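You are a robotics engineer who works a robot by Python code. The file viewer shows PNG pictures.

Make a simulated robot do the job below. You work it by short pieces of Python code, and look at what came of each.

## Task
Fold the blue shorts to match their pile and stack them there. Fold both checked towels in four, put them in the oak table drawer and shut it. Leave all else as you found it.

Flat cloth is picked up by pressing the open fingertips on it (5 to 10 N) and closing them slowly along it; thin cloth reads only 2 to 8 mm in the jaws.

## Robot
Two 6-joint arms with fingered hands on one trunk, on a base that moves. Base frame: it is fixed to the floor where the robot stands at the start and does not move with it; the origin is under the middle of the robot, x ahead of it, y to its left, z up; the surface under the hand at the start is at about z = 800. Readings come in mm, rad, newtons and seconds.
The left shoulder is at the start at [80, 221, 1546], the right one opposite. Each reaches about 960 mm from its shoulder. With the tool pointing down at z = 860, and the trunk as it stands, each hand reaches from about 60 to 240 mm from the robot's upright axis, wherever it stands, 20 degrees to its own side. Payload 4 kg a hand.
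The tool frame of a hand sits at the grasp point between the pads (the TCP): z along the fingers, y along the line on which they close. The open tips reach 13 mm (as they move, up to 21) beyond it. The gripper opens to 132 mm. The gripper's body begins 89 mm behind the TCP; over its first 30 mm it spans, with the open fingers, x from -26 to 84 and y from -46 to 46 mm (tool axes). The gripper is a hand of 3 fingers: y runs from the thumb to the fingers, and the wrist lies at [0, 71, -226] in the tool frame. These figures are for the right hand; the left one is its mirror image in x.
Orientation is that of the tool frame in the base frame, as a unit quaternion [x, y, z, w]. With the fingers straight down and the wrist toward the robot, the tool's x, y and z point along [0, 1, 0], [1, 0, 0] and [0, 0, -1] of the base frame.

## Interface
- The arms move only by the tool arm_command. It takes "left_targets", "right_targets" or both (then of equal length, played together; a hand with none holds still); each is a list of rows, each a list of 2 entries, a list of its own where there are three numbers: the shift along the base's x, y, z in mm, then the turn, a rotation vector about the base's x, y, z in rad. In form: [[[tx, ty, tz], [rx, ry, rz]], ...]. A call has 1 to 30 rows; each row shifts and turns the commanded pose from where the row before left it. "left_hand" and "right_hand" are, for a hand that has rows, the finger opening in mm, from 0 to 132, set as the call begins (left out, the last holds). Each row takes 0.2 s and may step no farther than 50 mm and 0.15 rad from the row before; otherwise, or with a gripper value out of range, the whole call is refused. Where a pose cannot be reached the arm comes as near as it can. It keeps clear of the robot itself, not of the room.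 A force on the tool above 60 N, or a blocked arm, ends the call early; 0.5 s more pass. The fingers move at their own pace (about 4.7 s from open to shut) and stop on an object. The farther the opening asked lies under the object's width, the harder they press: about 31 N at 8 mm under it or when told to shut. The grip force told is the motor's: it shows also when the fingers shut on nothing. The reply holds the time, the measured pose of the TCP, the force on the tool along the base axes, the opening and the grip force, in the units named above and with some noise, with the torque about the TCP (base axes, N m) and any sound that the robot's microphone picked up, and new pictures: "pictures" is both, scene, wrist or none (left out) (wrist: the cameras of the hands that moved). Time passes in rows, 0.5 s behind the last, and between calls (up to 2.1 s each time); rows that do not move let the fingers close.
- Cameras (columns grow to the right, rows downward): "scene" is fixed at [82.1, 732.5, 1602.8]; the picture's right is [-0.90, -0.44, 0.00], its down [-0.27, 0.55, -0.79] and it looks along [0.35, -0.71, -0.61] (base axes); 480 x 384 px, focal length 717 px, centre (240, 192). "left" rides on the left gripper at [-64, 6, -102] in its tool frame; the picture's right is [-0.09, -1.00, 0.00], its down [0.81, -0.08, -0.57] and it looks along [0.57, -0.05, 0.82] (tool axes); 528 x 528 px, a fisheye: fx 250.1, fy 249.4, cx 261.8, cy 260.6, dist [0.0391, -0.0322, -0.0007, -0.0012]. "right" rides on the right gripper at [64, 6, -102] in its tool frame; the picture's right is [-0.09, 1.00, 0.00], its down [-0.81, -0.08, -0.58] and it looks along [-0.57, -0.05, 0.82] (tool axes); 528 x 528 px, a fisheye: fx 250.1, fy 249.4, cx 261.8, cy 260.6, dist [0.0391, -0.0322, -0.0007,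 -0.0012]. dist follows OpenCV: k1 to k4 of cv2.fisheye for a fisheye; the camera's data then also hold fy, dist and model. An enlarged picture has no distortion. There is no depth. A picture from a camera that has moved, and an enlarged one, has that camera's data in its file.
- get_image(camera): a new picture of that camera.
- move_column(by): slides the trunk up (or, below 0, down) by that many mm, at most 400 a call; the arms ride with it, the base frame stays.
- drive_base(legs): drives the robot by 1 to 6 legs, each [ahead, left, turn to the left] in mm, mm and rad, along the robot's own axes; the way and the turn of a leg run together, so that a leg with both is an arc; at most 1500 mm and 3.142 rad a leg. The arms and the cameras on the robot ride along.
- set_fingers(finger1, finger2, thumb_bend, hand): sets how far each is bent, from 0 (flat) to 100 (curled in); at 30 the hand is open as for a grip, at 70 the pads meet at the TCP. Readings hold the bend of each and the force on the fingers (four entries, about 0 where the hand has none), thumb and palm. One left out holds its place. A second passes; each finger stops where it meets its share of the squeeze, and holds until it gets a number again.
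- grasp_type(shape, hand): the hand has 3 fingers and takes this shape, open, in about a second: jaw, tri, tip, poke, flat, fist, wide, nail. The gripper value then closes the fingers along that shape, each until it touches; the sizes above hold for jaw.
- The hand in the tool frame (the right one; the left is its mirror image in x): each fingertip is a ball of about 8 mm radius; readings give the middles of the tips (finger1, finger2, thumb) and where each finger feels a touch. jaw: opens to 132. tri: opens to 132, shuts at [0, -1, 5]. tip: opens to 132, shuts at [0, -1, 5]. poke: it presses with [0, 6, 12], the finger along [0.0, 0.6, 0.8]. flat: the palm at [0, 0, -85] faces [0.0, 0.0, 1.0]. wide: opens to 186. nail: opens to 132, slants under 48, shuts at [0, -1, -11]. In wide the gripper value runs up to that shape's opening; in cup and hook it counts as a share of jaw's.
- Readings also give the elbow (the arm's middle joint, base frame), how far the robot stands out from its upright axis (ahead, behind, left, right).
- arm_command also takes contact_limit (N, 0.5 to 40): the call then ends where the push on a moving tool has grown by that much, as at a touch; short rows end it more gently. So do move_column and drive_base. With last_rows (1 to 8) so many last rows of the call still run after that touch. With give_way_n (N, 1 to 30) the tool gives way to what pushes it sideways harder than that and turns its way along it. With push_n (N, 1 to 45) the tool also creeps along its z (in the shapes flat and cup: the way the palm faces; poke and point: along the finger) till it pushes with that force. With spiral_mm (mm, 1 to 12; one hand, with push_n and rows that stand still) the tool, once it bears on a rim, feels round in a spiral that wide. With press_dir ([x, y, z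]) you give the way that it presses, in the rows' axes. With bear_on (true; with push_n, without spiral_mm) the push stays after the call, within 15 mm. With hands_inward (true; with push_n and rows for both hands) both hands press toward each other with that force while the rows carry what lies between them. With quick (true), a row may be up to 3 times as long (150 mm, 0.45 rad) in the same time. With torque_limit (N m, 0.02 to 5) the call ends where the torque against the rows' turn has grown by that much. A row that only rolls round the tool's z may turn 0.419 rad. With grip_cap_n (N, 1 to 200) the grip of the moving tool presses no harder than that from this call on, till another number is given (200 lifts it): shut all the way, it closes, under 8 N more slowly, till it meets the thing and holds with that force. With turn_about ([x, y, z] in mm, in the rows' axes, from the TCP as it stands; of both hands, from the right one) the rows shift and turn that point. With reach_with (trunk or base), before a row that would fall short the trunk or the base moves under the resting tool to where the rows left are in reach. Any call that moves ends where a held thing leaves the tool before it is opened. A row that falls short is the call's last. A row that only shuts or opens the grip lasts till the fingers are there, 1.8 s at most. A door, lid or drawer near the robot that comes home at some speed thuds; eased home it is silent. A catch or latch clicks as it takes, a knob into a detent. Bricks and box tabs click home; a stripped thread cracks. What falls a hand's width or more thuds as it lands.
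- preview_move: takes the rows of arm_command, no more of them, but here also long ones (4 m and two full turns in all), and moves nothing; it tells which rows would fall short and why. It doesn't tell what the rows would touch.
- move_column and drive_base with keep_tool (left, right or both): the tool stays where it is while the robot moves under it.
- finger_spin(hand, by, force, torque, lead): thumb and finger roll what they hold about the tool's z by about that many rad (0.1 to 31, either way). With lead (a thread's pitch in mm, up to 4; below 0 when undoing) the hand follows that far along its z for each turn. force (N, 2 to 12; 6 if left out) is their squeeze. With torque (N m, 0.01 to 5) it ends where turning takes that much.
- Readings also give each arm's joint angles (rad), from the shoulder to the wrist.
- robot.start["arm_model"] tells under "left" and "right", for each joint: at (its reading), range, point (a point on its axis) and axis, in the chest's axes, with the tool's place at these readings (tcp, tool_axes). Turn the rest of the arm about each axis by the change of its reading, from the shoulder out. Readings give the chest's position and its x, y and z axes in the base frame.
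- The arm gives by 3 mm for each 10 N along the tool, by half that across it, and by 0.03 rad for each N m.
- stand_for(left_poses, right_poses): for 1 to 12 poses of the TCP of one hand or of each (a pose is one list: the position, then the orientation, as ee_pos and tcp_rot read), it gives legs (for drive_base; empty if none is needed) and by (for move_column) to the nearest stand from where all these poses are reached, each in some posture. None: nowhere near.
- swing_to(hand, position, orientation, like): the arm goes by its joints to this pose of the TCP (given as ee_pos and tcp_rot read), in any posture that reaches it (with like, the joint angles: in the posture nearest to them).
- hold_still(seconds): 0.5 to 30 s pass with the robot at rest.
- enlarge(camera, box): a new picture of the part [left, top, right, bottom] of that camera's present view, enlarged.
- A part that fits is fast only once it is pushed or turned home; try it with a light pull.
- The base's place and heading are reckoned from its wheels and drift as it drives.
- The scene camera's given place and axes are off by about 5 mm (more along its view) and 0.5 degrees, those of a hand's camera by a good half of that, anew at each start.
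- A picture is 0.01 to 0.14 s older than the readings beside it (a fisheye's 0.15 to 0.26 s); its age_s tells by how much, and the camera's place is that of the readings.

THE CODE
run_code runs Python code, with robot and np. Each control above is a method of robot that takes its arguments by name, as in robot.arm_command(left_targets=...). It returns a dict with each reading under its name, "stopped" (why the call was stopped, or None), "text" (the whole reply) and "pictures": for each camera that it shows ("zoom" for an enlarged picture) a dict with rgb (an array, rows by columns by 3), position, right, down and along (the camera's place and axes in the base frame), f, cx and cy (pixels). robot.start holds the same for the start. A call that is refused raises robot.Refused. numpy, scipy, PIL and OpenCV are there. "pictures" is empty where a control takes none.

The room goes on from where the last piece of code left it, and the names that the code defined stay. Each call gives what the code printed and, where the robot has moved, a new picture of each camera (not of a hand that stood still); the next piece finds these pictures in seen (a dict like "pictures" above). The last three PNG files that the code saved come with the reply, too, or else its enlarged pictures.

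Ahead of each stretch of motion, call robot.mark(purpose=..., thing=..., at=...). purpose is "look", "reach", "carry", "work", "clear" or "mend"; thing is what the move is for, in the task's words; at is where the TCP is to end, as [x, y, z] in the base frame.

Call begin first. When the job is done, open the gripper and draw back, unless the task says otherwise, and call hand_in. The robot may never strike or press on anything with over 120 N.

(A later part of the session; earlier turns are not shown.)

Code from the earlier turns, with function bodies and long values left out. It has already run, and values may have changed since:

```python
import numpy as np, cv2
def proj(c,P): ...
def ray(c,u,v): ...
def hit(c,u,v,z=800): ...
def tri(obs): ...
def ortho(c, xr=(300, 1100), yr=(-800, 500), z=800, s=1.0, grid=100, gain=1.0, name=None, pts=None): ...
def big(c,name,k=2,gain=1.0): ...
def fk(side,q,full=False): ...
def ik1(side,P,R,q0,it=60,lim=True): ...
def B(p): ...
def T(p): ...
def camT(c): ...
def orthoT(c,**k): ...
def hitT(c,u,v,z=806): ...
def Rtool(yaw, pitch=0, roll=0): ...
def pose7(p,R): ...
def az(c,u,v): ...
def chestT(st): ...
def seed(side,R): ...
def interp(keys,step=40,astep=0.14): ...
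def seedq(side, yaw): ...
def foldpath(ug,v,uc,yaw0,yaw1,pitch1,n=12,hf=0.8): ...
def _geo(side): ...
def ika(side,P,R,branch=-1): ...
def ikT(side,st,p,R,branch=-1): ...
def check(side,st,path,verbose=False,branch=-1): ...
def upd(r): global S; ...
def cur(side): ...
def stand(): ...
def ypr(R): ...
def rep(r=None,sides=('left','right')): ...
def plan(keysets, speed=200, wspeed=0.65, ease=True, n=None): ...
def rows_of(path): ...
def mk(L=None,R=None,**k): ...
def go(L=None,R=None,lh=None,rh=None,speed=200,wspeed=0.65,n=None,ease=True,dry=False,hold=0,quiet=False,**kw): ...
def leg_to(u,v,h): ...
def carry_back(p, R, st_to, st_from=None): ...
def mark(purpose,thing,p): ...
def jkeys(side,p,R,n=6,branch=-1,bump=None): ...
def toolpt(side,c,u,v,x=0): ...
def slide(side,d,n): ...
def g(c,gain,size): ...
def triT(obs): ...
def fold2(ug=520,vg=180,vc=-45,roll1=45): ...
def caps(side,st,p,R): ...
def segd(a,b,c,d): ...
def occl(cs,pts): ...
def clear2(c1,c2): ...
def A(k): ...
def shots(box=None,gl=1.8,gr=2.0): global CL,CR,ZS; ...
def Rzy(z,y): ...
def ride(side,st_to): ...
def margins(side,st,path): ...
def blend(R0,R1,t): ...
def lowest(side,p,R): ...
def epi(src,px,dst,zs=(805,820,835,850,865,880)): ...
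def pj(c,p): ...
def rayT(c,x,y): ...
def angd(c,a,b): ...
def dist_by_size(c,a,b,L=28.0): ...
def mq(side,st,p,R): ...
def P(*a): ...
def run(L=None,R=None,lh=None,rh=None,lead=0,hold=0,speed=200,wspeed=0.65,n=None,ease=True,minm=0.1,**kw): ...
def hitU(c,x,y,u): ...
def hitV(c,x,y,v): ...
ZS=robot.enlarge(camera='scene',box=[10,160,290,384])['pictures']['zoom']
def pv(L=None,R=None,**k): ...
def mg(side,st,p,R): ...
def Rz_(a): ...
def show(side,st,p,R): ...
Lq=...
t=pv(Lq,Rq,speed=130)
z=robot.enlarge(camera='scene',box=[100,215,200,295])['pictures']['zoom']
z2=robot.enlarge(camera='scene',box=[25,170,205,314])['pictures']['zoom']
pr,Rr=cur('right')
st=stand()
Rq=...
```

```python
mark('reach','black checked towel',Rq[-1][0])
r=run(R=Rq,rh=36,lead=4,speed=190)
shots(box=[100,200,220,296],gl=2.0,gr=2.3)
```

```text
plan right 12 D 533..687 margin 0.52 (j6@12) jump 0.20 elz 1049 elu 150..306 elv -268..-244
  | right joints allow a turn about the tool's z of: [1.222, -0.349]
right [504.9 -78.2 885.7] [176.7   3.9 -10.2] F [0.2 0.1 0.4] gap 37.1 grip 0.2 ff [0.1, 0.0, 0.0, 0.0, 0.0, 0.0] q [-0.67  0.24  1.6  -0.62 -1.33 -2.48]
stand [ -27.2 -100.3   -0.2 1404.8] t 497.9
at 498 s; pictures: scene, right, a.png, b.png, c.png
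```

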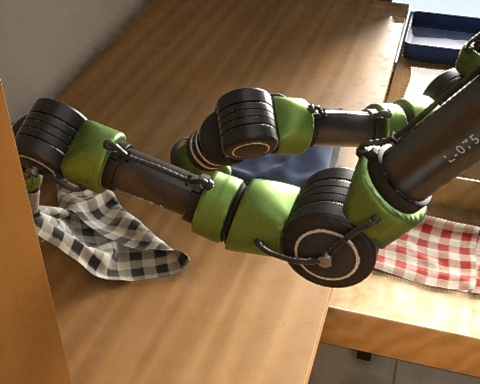

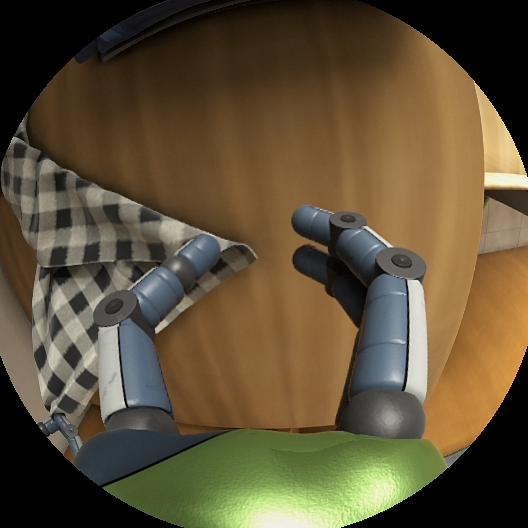

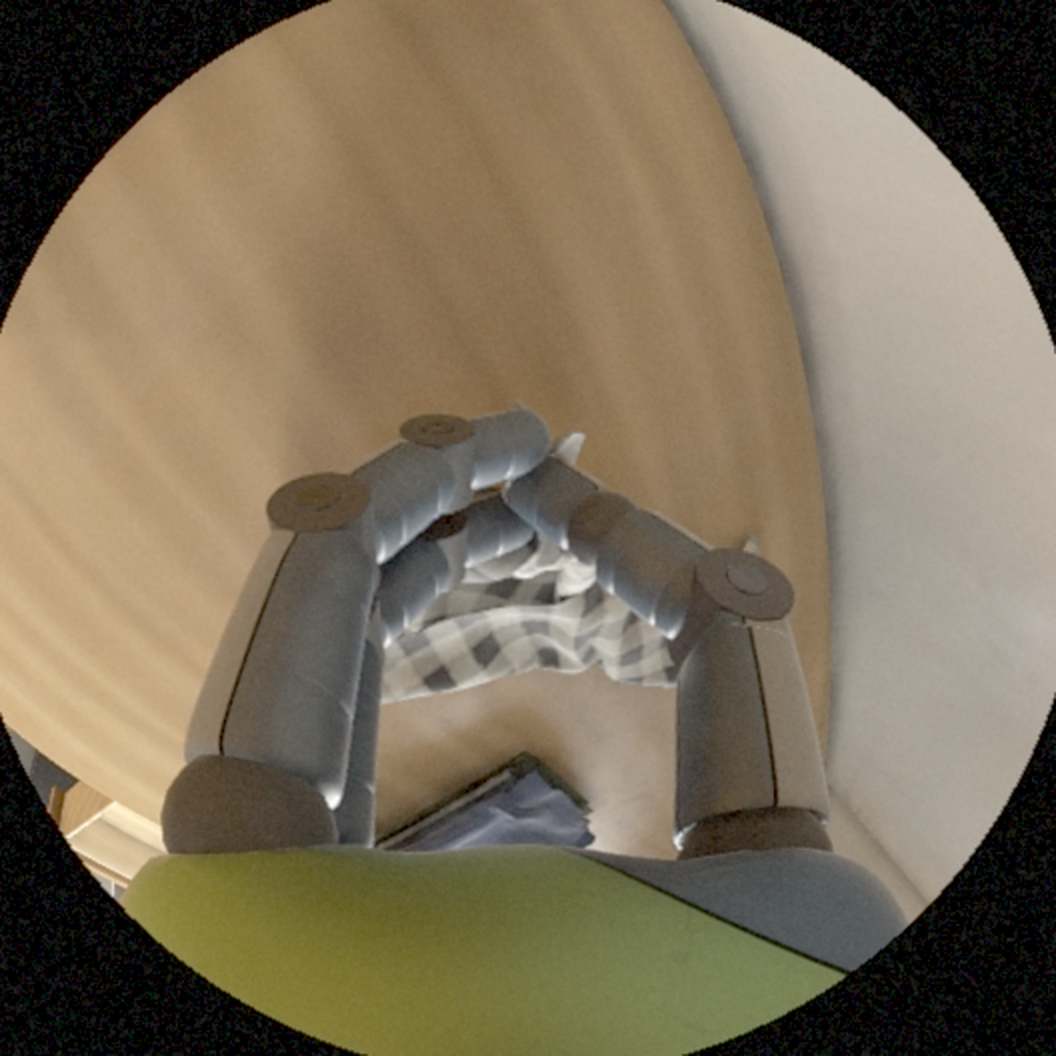

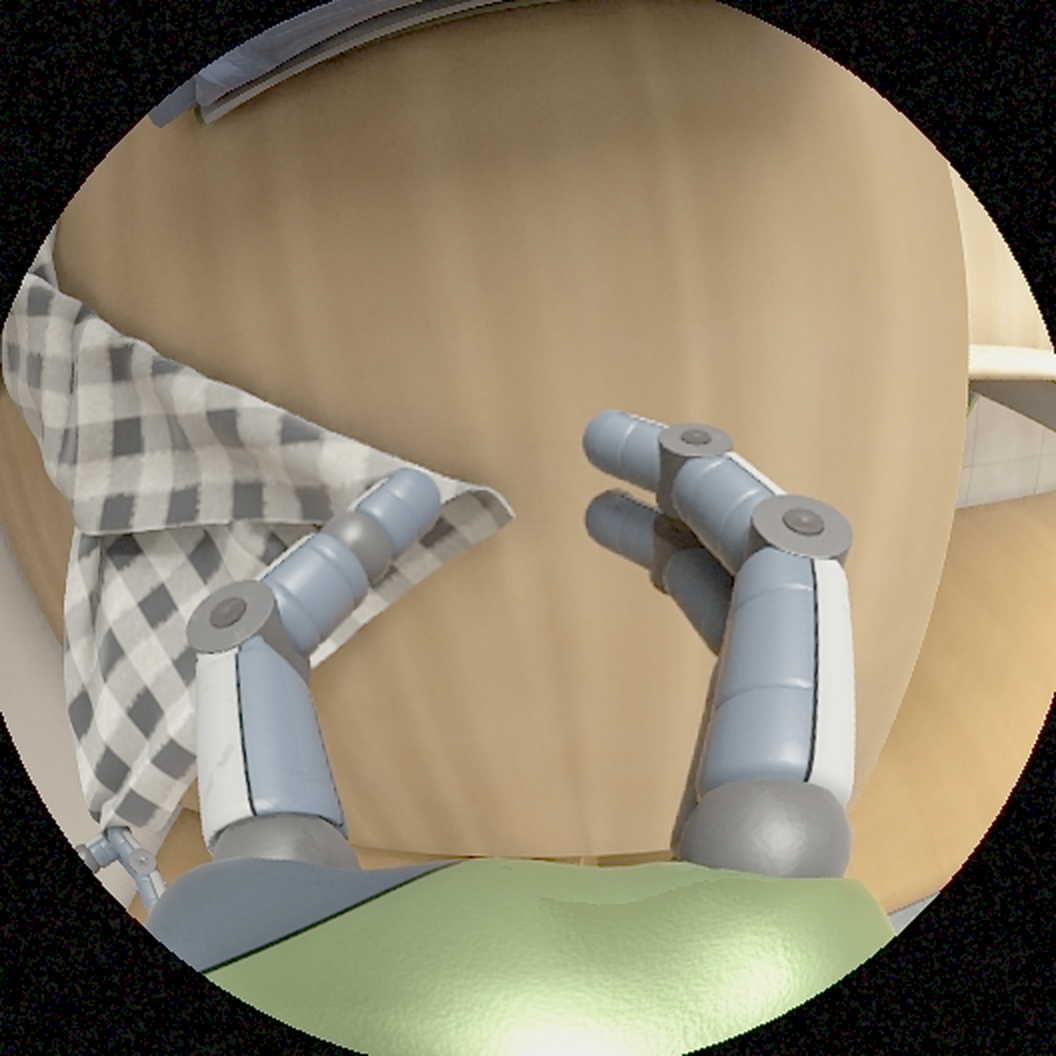

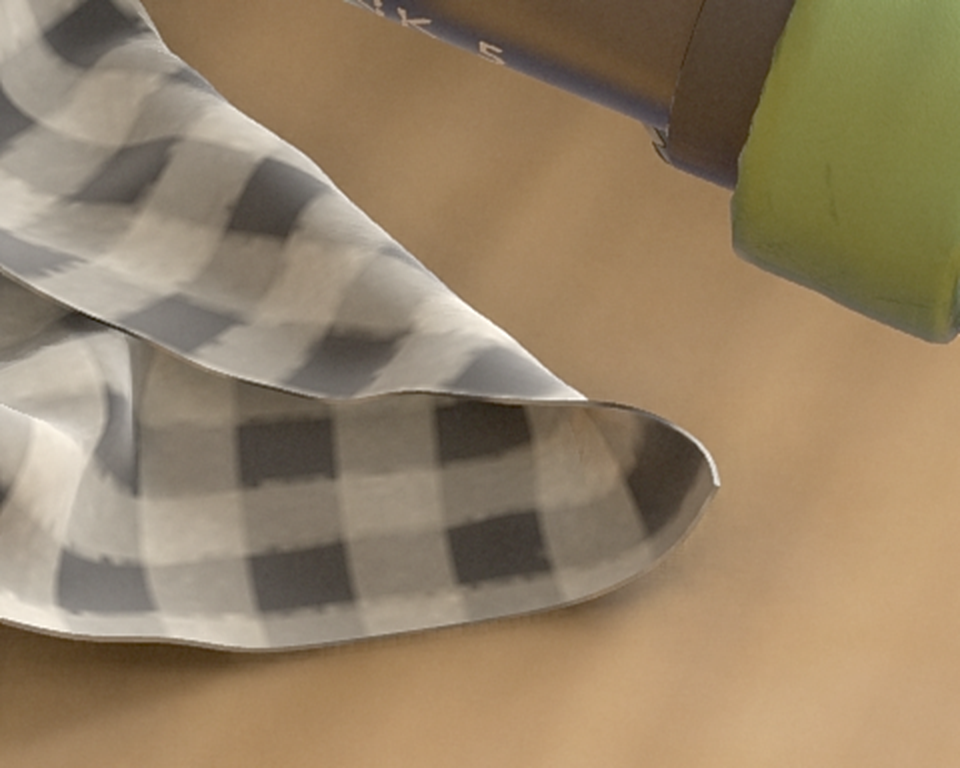

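```python
z=robot.enlarge(camera='right',box=[130,185,290,345])['pictures']['zoom']; ZB17=z
big(z,'a.png',2,2.2)
print('tip',triT([(ZS,718/2,485/2),(CR,515/2,516/2)]))
for nm,(x,y) in {'tip':(515,516),'e1':(497,492),'e2':(470,489),'s1':(480,542),'s2':(420,580),'s3':(320,660)}.items():
    print(nm,[np.round(hitT(CR,x/2,y/2,zz)) for zz in (803,815,825,835)])
for nm,(x,y) in {'tip':(718,485),'e1':(690,435),'e2':(620,405),'e3':(500,400),'s1':(660,565),'s2':(570,605),'s3':(260,650)}.items():
    print('S',nm,[np.round(hitT(ZS,x/2,y/2,zz)) for zz in (803,815,825,835)])
```

```text
tip (array([514.9, -52.6, 839.2]), array([1.4, 1.4]))
tip [array([523., -36., 803.]), array([521., -41., 815.]), array([519., -46., 825.]), array([517., -50., 835.])]
e1 [array([529., -48., 803.]), array([526., -53., 815.]), array([524., -56., 825.]), array([522., -60., 835.])]
e2 [array([540., -51., 803.]), array([537., -55., 815.]), array([534., -59., 825.]), array([531., -62., 835.])]
s1 [array([540., -25., 803.]), array([537., -31., 815.]), array([534., -36., 825.]), array([532., -41., 835.])]
s2 [array([573.,  -8., 803.]), array([568., -15., 815.]), array([563., -21., 825.]), array([559., -27., 835.])]
s3 [array([649.,  42., 803.]), array([639.,  32., 815.]), array([631.,  23., 825.]), array([622.,  15., 835.])]
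S tip [array([528., -89., 803.]), array([523., -77., 815.]), array([519., -67., 825.]), array([515., -57., 835.])]
S e1 [array([ 539., -101.,  803.]), array([534., -89., 815.]), array([530., -79., 825.]), array([525., -69., 835.])]
S e2 [array([ 556., -106.,  803.]), array([551., -93., 815.]), array([546., -83., 825.]), array([542., -73., 835.])]
S e3 [array([ 580., -100.,  803.]), array([575., -88., 815.]), array([570., -78., 825.]), array([565., -67., 835.])]
S s1 [array([531., -63., 803.]), array([526., -52., 815.]), array([522., -42., 825.]), array([518., -32., 835.])]
S s2 [array([544., -47., 803.]), array([539., -36., 815.]), array([535., -27., 825.]), array([531., -17., 835.])]
S s3 [array([598., -18., 803.]), array([592.,  -7., 815.]), array([587.,   2., 825.]), array([583.,  11., 835.])]
at 498 s; pictures: a.png
```

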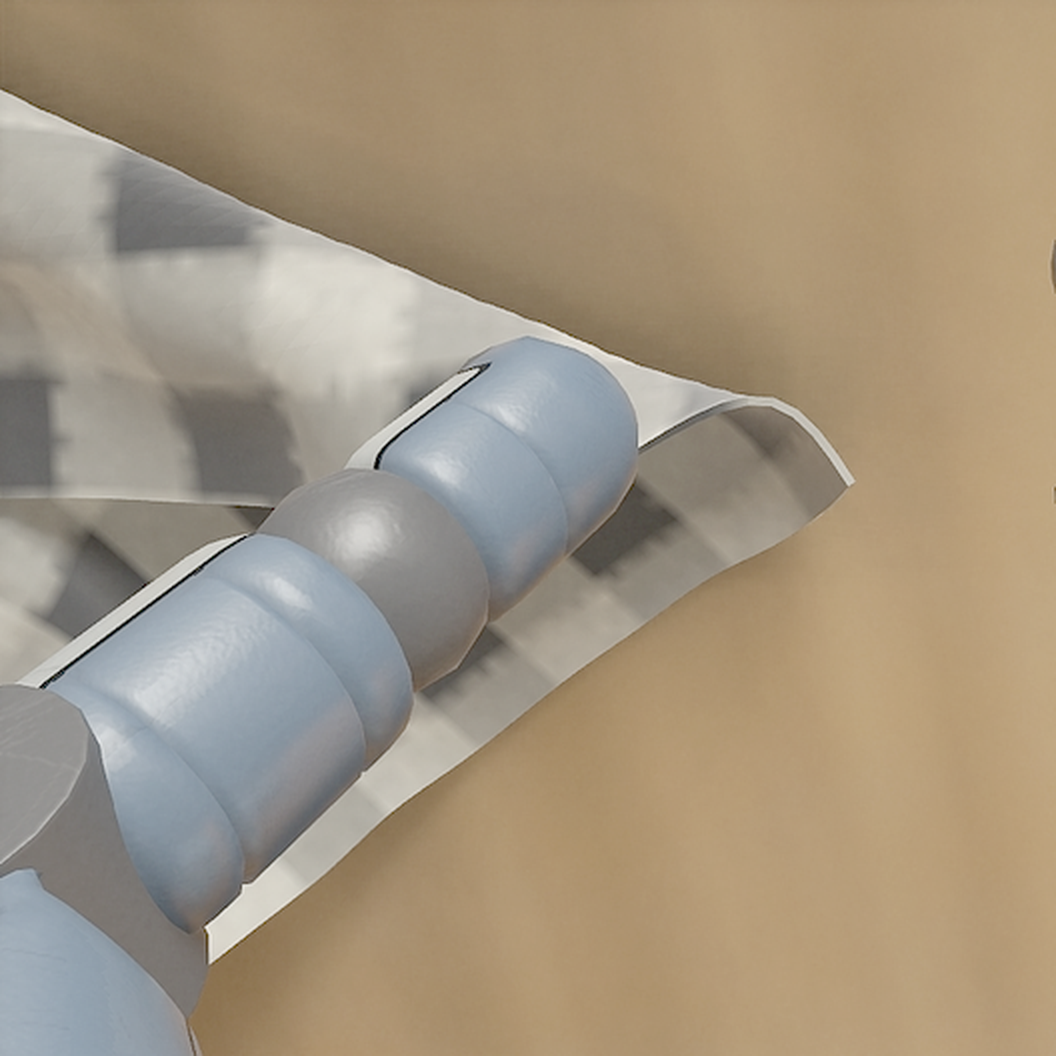

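```python
Rq=[(P(525,-48,852),Rtool(188,2,-14)),(P(529,-50,820),Rtool(191,0,-15))]
st=stand()
print([round(clear2(caps('left',st,*cur('left')),caps('right',st,*k))) for k in Rq])
r=run(R=Rq,speed=90)
shots(box=[130,215,210,279],gl=2.0,gr=2.3)
z=robot.enlarge(camera='right',box=[170,170,330,330])['pictures']['zoom']; big(z,'a.png',2,2.2)
```

```text
[34, 49]
plan right 6 D 557..632 margin 0.35 (j6@6) jump 0.09 elz 1050 elu 151..188 elv -244..-215
  | right joints allow a turn about the tool's z of: [1.571, -0.175]
right [529.2 -49.6 819.6] [-169.5    0.1  -14.9] F [-0.4  0.1  0. ] gap 37.1 grip 0.1 ff [0.0, 0.0, 0.1, 0.1, 0.0, 0.0] q [-0.67  0.37  1.23 -0.52 -1.13 -2.65]
stand [ -27.2 -100.3   -0.2 1404.8] t 499.7
at 500 s; pictures: scene, right, b.png, c.png, a.png
```

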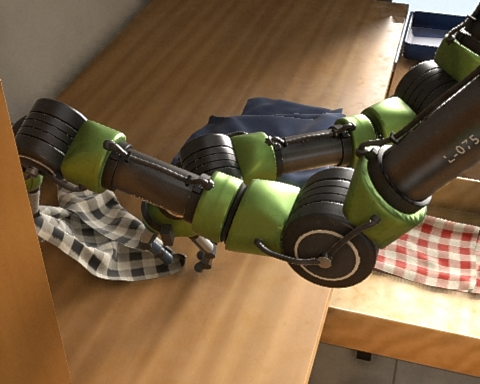

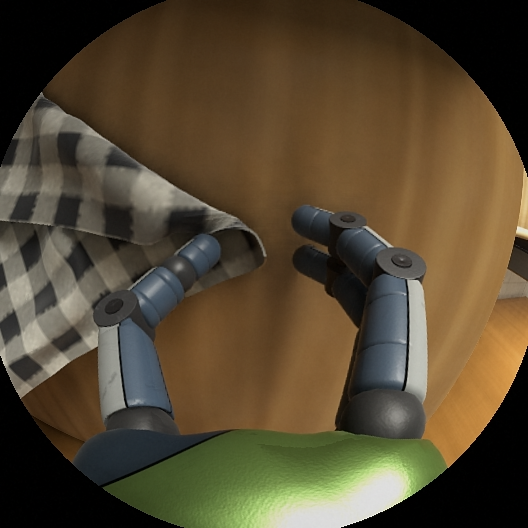

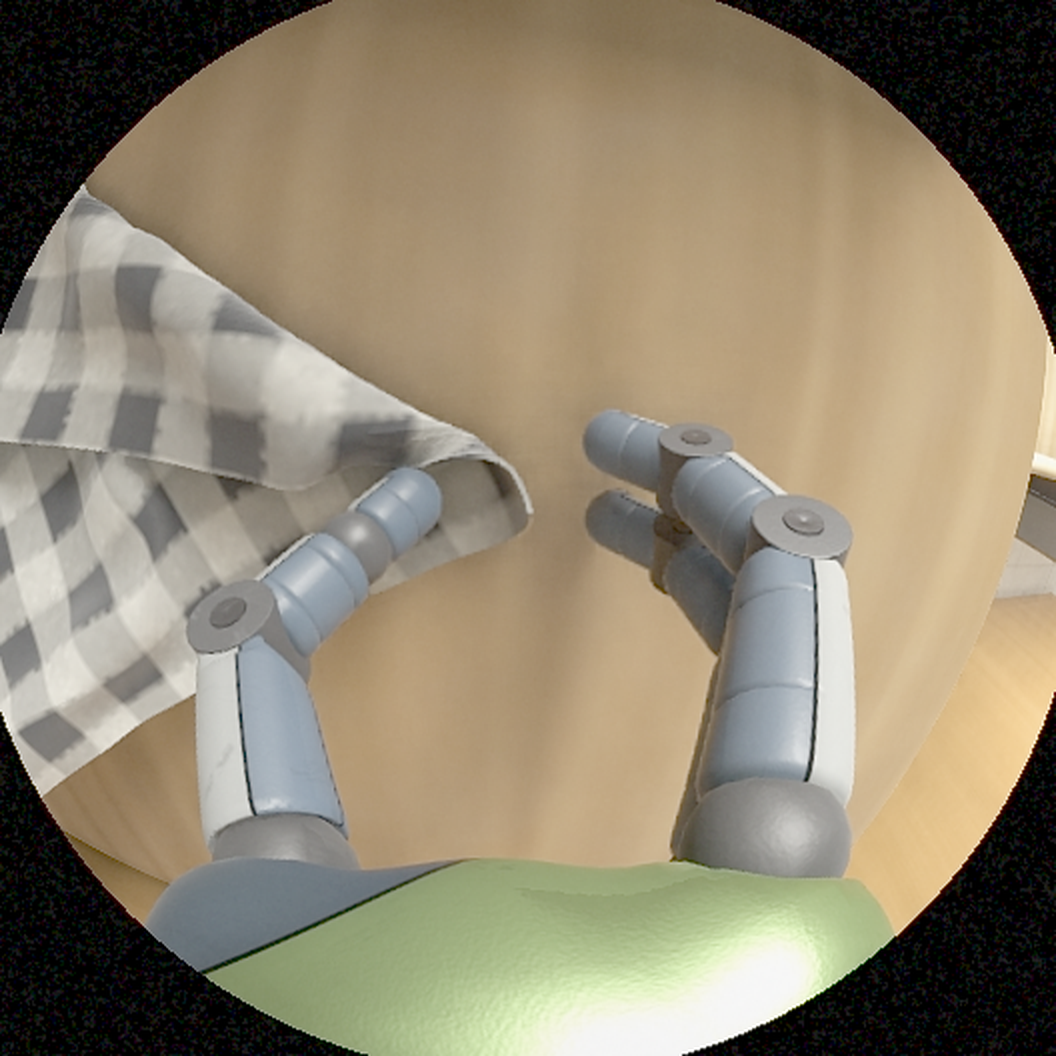

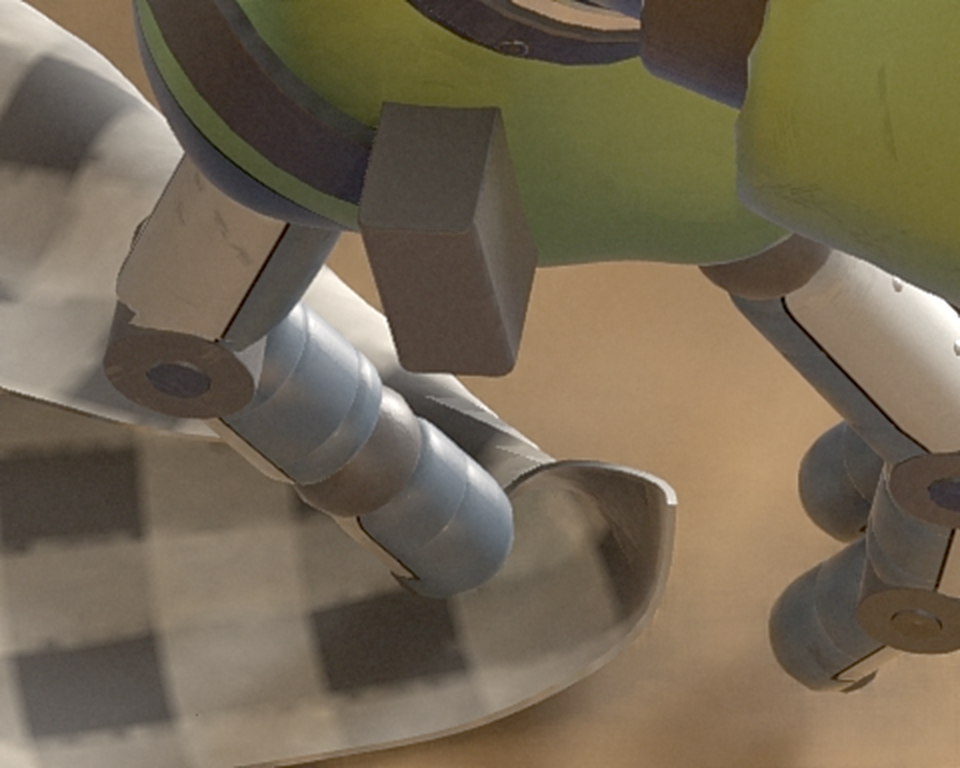

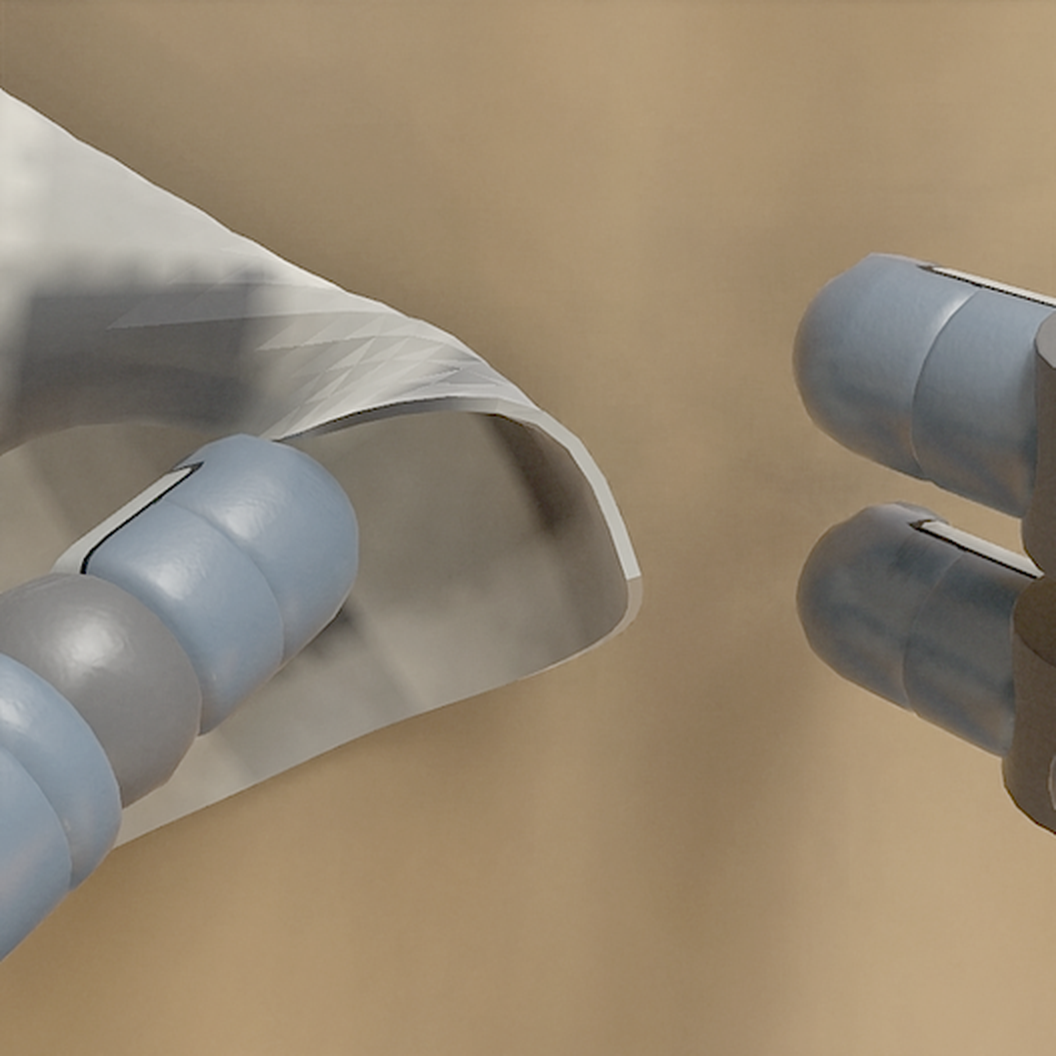

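```python
r=run(R=[(P(532,-52,816),Rtool(191,0,-9))],rh=0,n=2,hold=6,speed=60)
shots(box=[130,215,210,279],gl=2.0,gr=2.3)
z=robot.enlarge(camera='right',box=[170,170,330,330])['pictures']['zoom']; big(z,'a.png',2,2.2)
```

```text
plan right 2 D 622..632 margin 0.33 (j6@2) jump 0.05 elz 1064 elu 182..188 elv -229..-215
  | right joints allow a turn about the tool's z of: [1.745, -0.175]
right [531.4 -51.8 816.7] [-169.2   -0.3   -8.8] F [ 0.1 -0.3  0.4] gap 0.0 grip 31.0 ff [0.0, 0.1, 0.0, 0.0, 0.0, 0.0] q [-0.62  0.34  1.29 -0.42 -1.08 -2.67]
stand [ -27.2 -100.3   -0.2 1404.7] t 501.8
at 505 s; pictures: scene, right, b.png, c.png, a.png
```

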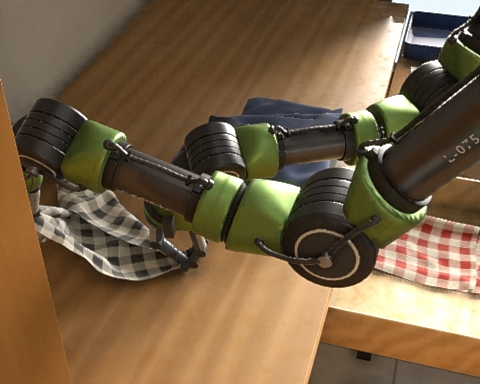

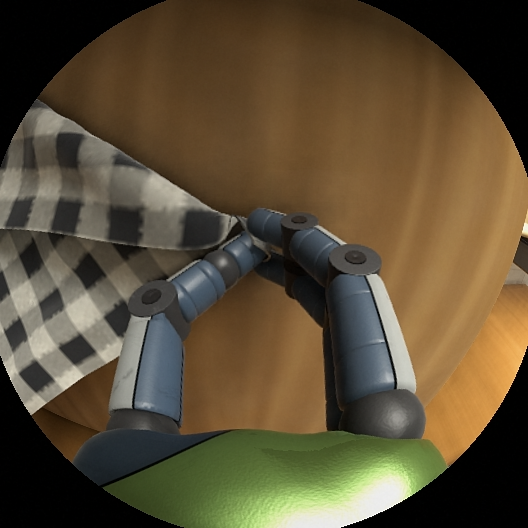

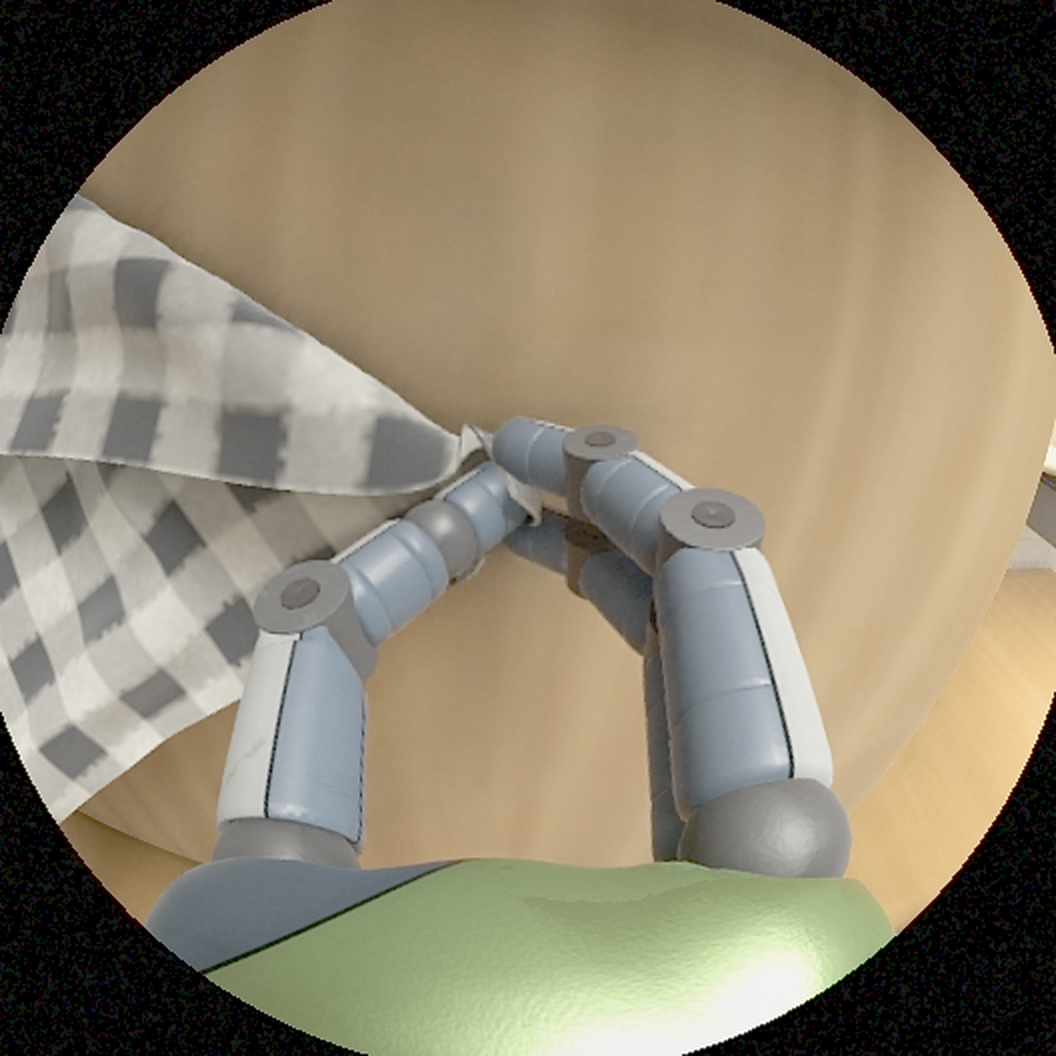

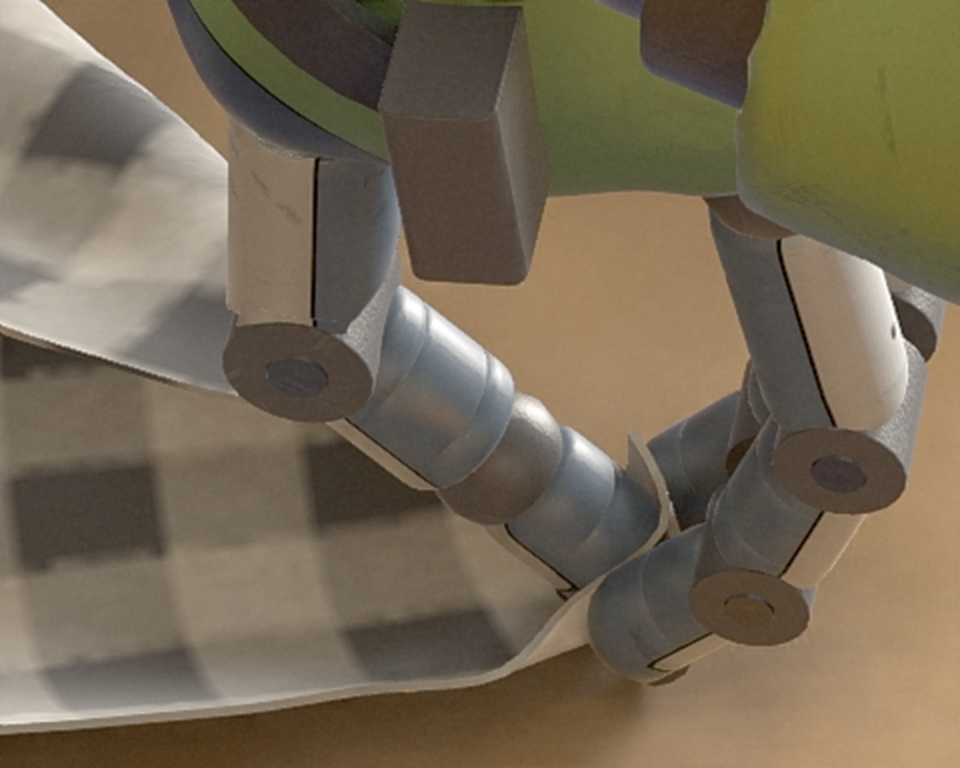

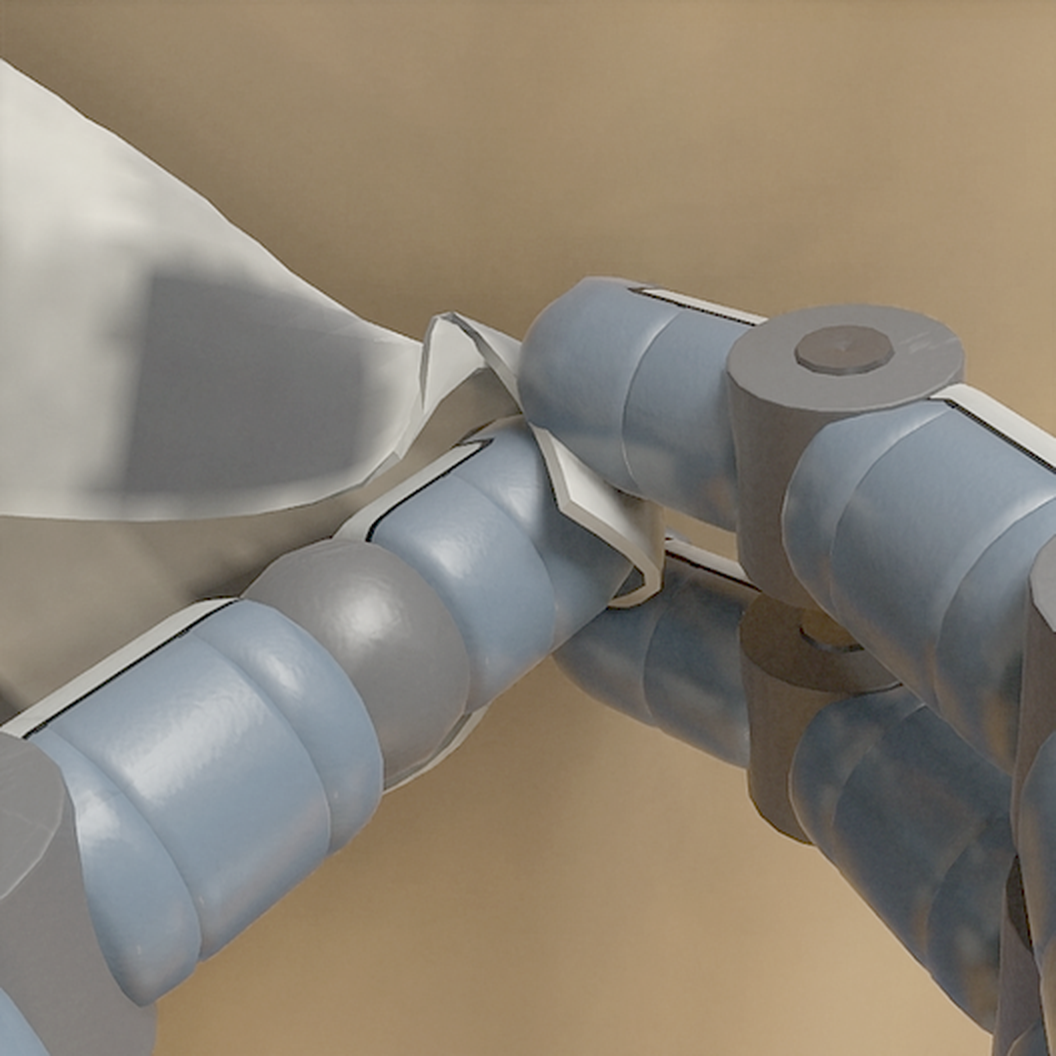

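```python
z=robot.enlarge(camera='right',box=[0,200,200,460])['pictures']['zoom']; big(z,'a.png',2,2.2)
z=robot.enlarge(camera='scene',box=[25,180,205,300])['pictures']['zoom']; big(z,'b.png',2,1.8)
z=robot.enlarge(camera='left',box=[170,190,360,380])['pictures']['zoom']; big(z,'c.png',2,2.3)
```

```text
at 506 s; pictures: a.png, b.png, c.png
```

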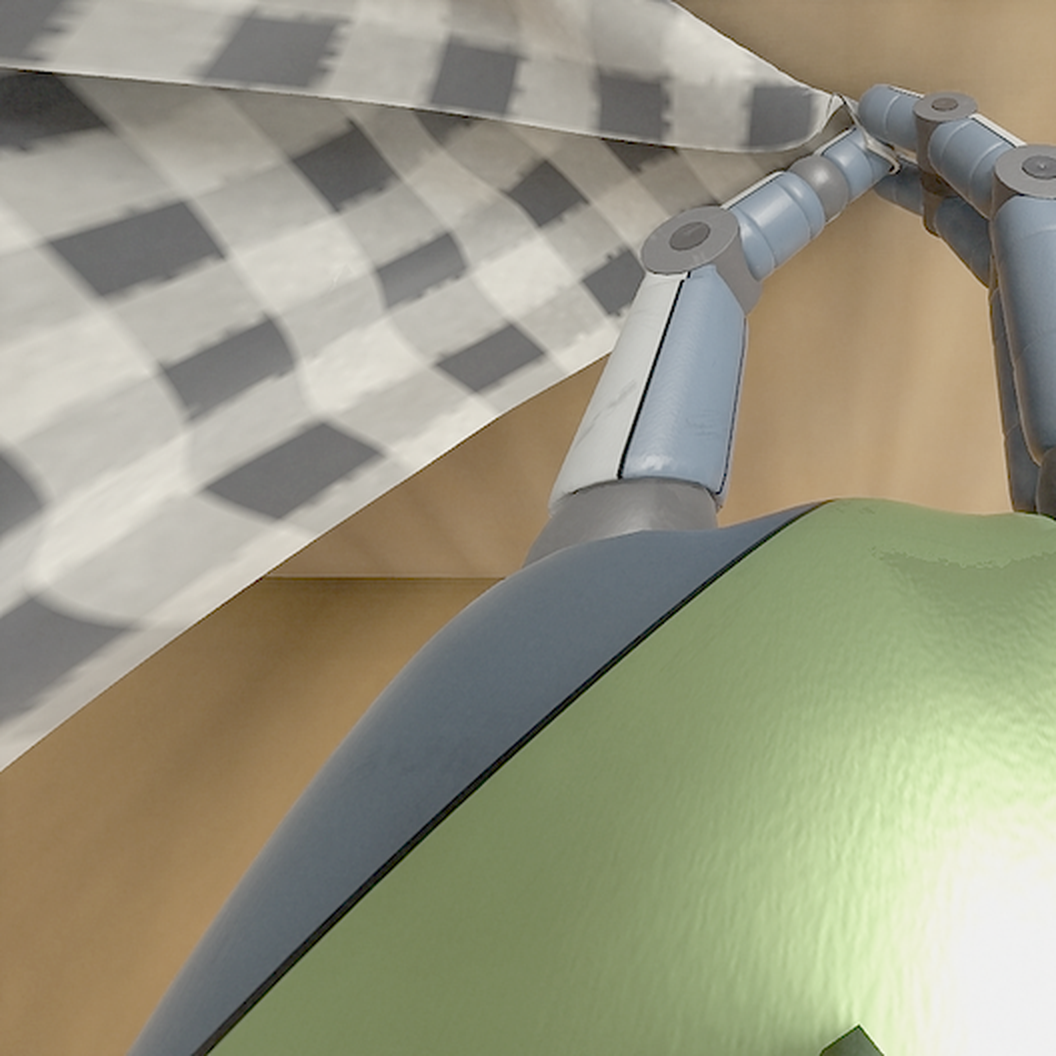

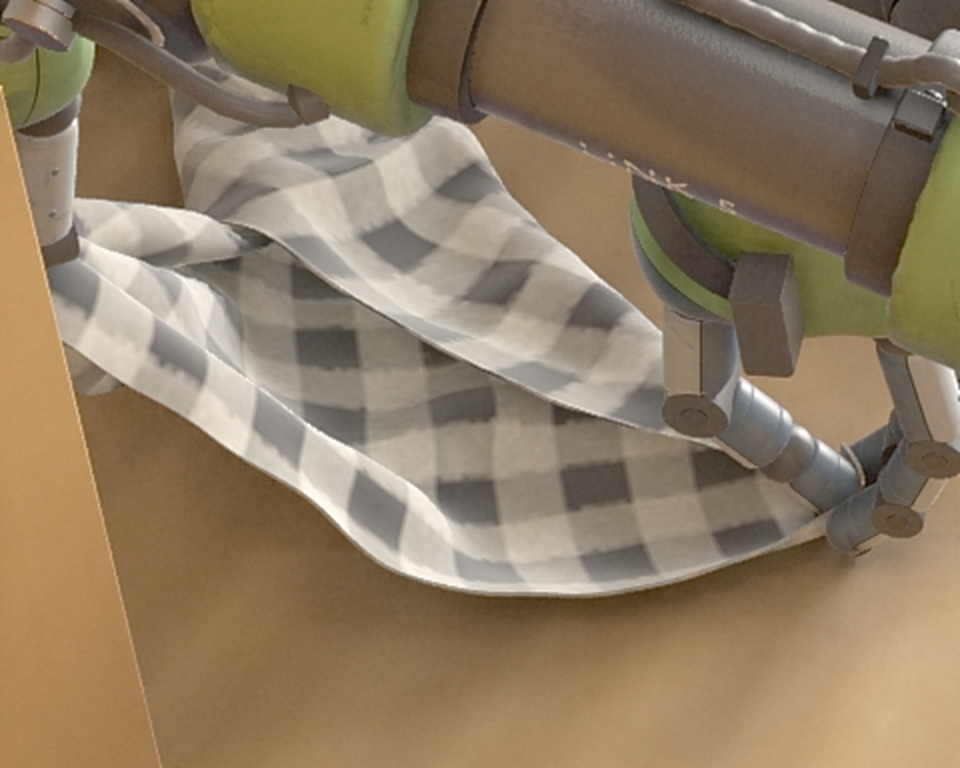

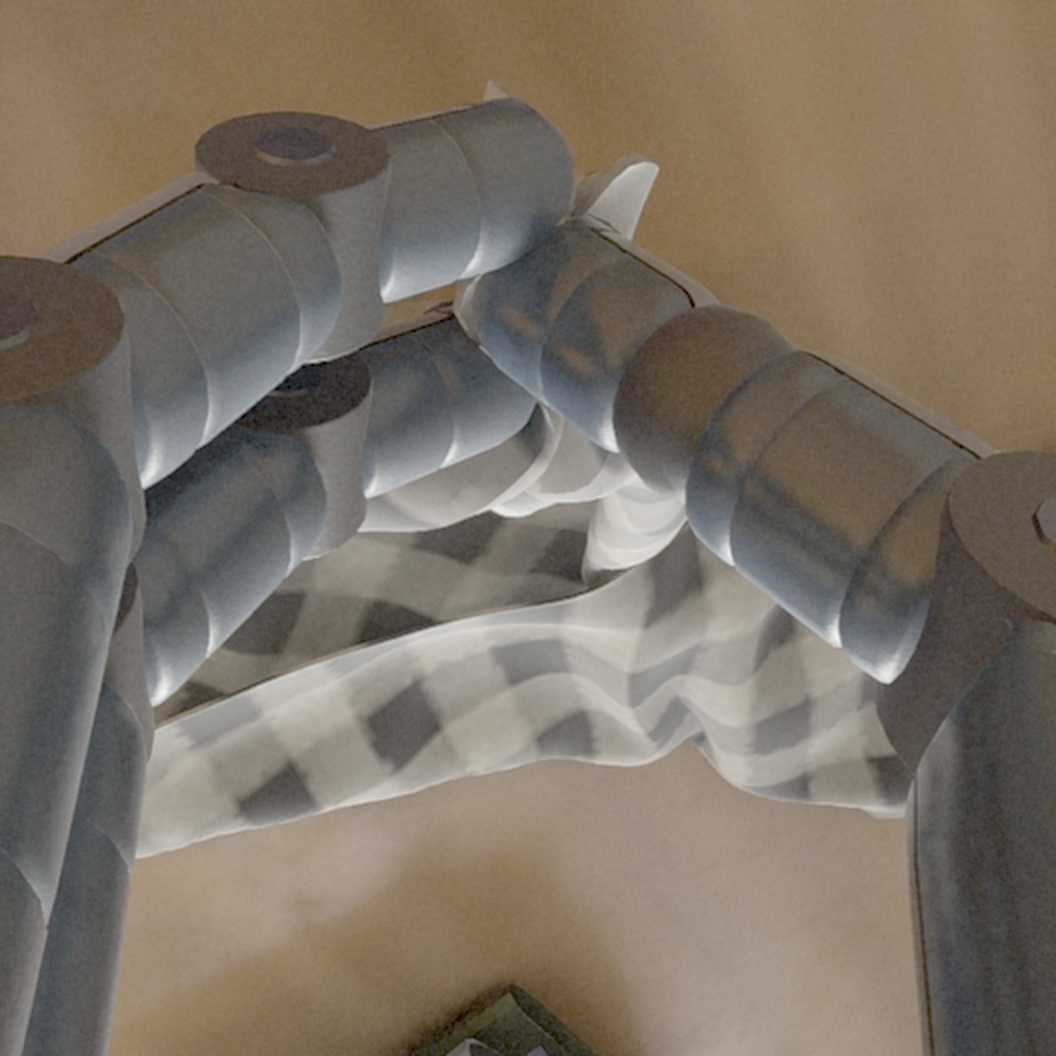

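```python
Lq=[(P(742,75,1010),Rtool(148,20,-3)),(P(735,90,1140),Rtool(150,23,0)),(P(725,98,1258),Rtool(152,26,0)),(P(722,100,1305),Rtool(153,27,0))]
Rq=[(P(570,-100,900),Rtool(184,4,-4)),(P(650,-160,1085),Rtool(172,15,6)),(P(705,-182,1243),Rtool(165,24,12)),(P(722,-186,1305),Rtool(163,27,14))]
st=stand()
print([round(clear2(caps('left',st,*a),caps('right',st,*b))) for a,b in zip(Lq,Rq)],[round(np.linalg.norm(a[0]-b[0])) for a,b in zip(Lq,Rq)])
go(L=Lq,R=Rq,speed=170,dry=True,quiet=True)
for u,zz,pt in [(560,1140,12),(440,1020,0),(420,1000,0),(560,920,5),(680,825,12)]:
    show('left',st,P(u,100,zz),Rtool(153,pt,0)); show('right',st,P(u,-186,zz),Rtool(163,pt,14))
```

```text
[116, 173, 197, 202] [269, 270, 281, 286]
plan left 18 rows D 516..617 margin 0.26 (j6@18) jump 0.04 elz 1095 elu 267..366 elv 120..127
plan right 18 rows D 507..622 margin 0.26 (j6@6) jump 0.09 elz 1059 elu 180..358 elv -258..-229
every row is in reach
left fingertips at the last pose, as now bent (base frame): [[699.0, 230.0, 1303.0], [692.0, 207.0, 1298.0], [701.0, 216.0, 1305.0]]
right fingertips at the last pose, as now bent (base frame): [[741.0, -73.0, 1294.0], [743.0, -51.0, 1302.0], [747.0, -64.0, 1303.0]]
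l [ 560.  100. 1140.] [152.  12.   0.] m 0.2 j 6 [ 0.04  0.42  2.17  0.33 -1.73  2.8 ] D 403.0 el [ 239.  125. 1077.] wr [ 452.  132. 1348.] short 0.0
r [ 560. -186. 1140.] [160.  12.  14.] m 0.29 j 5 [-0.27  0.43  2.13 -0.23 -1.72 -2.58] D 414.0 el [ 235. -273. 1080.] wr [ 447. -216. 1345.] short 0.0
l [ 440.  100. 1020.] [153.   0.   0.] m 0.22 j 6 [ 0.04  0.05  2.31  0.32 -1.71  2.78] D 362.0 el [ 108.  121. 1032.] wr [ 377.  132. 1246.] short 0.0
r [ 440. -186. 1020.] [164.   0.  14.] m 0.3 j 3 [-0.31  0.07  2.27 -0.19 -1.7  -2.54] D 374.0 el [ 113. -303. 1034.] wr [ 372. -221. 1244.] short 0.0
l [ 420.  100. 1000.] [153.   0.   0.] m 0.23 j 3 [ 0.05 -0.04  2.33  0.32 -1.66  2.76] D 353.0 el [  75.  120. 1029.] wr [ 357.  132. 1226.] short 0.0
r [ 420. -186. 1000.] [164.   0.  14.] m 0.27 j 3 [-0.33 -0.01  2.29 -0.2  -1.64 -2.51] D 366.0 el [  83. -312. 1029.] wr [ 352. -221. 1224.] short 0.0
l [560. 100. 920.] [153.   5.   0.] m 0.36 j 6 [ 0.03  0.16  1.82  0.33 -1.27  2.64] D 501.0 el [ 148.  122. 1040.] wr [ 478.  132. 1139.] short 0.0
r [ 560. -186.  920.] [162.   5.  14.] m 0.5 j 6 [-0.24  0.18  1.78 -0.18 -1.24 -2.5 ] D 510.0 el [ 152. -298. 1042.] wr [ 473. -219. 1137.] short 0.0
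l [680. 100. 825.] [152.  12.   0.] m 0.59 j 6 [ 0.03  0.39  1.18  0.46 -0.77  2.41] D 639.0 el [ 230.  123. 1072.] wr [ 572.  132. 1033.] short 0.0
r [ 680. -186.  825.] [160.  12.  14.] m 0.63 j 6 [-0.21  0.41  1.13 -0.29 -0.72 -2.37] D 646.0 el [ 233. -285. 1077.] wr [ 567. -216. 1030.] short 0.0
at 506 s; pictures: scene
```

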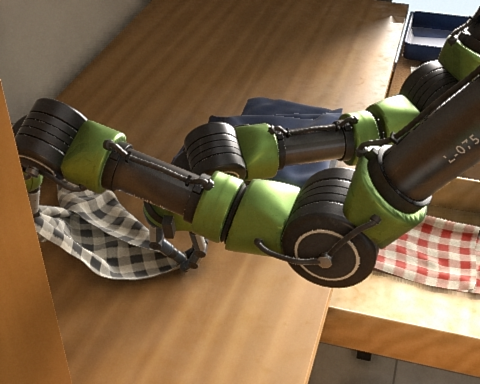

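```python
mark('work','black checked towel',Rq[-1][0])
r=run(L=Lq,R=Rq,speed=160,hold=2)
shots(gl=2.0,gr=2.3)
```

```text
plan left 19 D 516..617 margin 0.26 (j6@19) jump 0.04 elz 1095 elu 267..366 elv 120..127
plan right 19 D 507..622 margin 0.26 (j6@7) jump 0.09 elz 1059 elu 180..358 elv -258..-229
  | left joints allow a turn about the tool's z of: [1.047, -0.175]
  | right joints allow a turn about the tool's z of: [1.047, -0.349]
left [ 721.8   99.5 1305.4] [150.4  26.8   0.2] F [-0.5 -0.  -1.5] gap 0.0 grip 30.8 ff [0.0, 0.1, 0.1, 0.0, 0.1, 0.0] q [ 0.02  0.88  1.77  0.31 -1.55  2.75]
right [ 723.2 -186.1 1304.4] [155.8  27.8  14.1] F [0.  0.1 1.2] gap 0.0 grip 14.6 ff [0.1, 0.0, 0.1, 0.1, 0.1, 0.1] q [-0.23  0.89  1.74 -0.28 -1.52 -2.58]
stand [ -27.2 -100.3   -0.2 1404.7] t 510.1
at 511 s; pictures: scene, right, left, a.png, b.png, c.png
```

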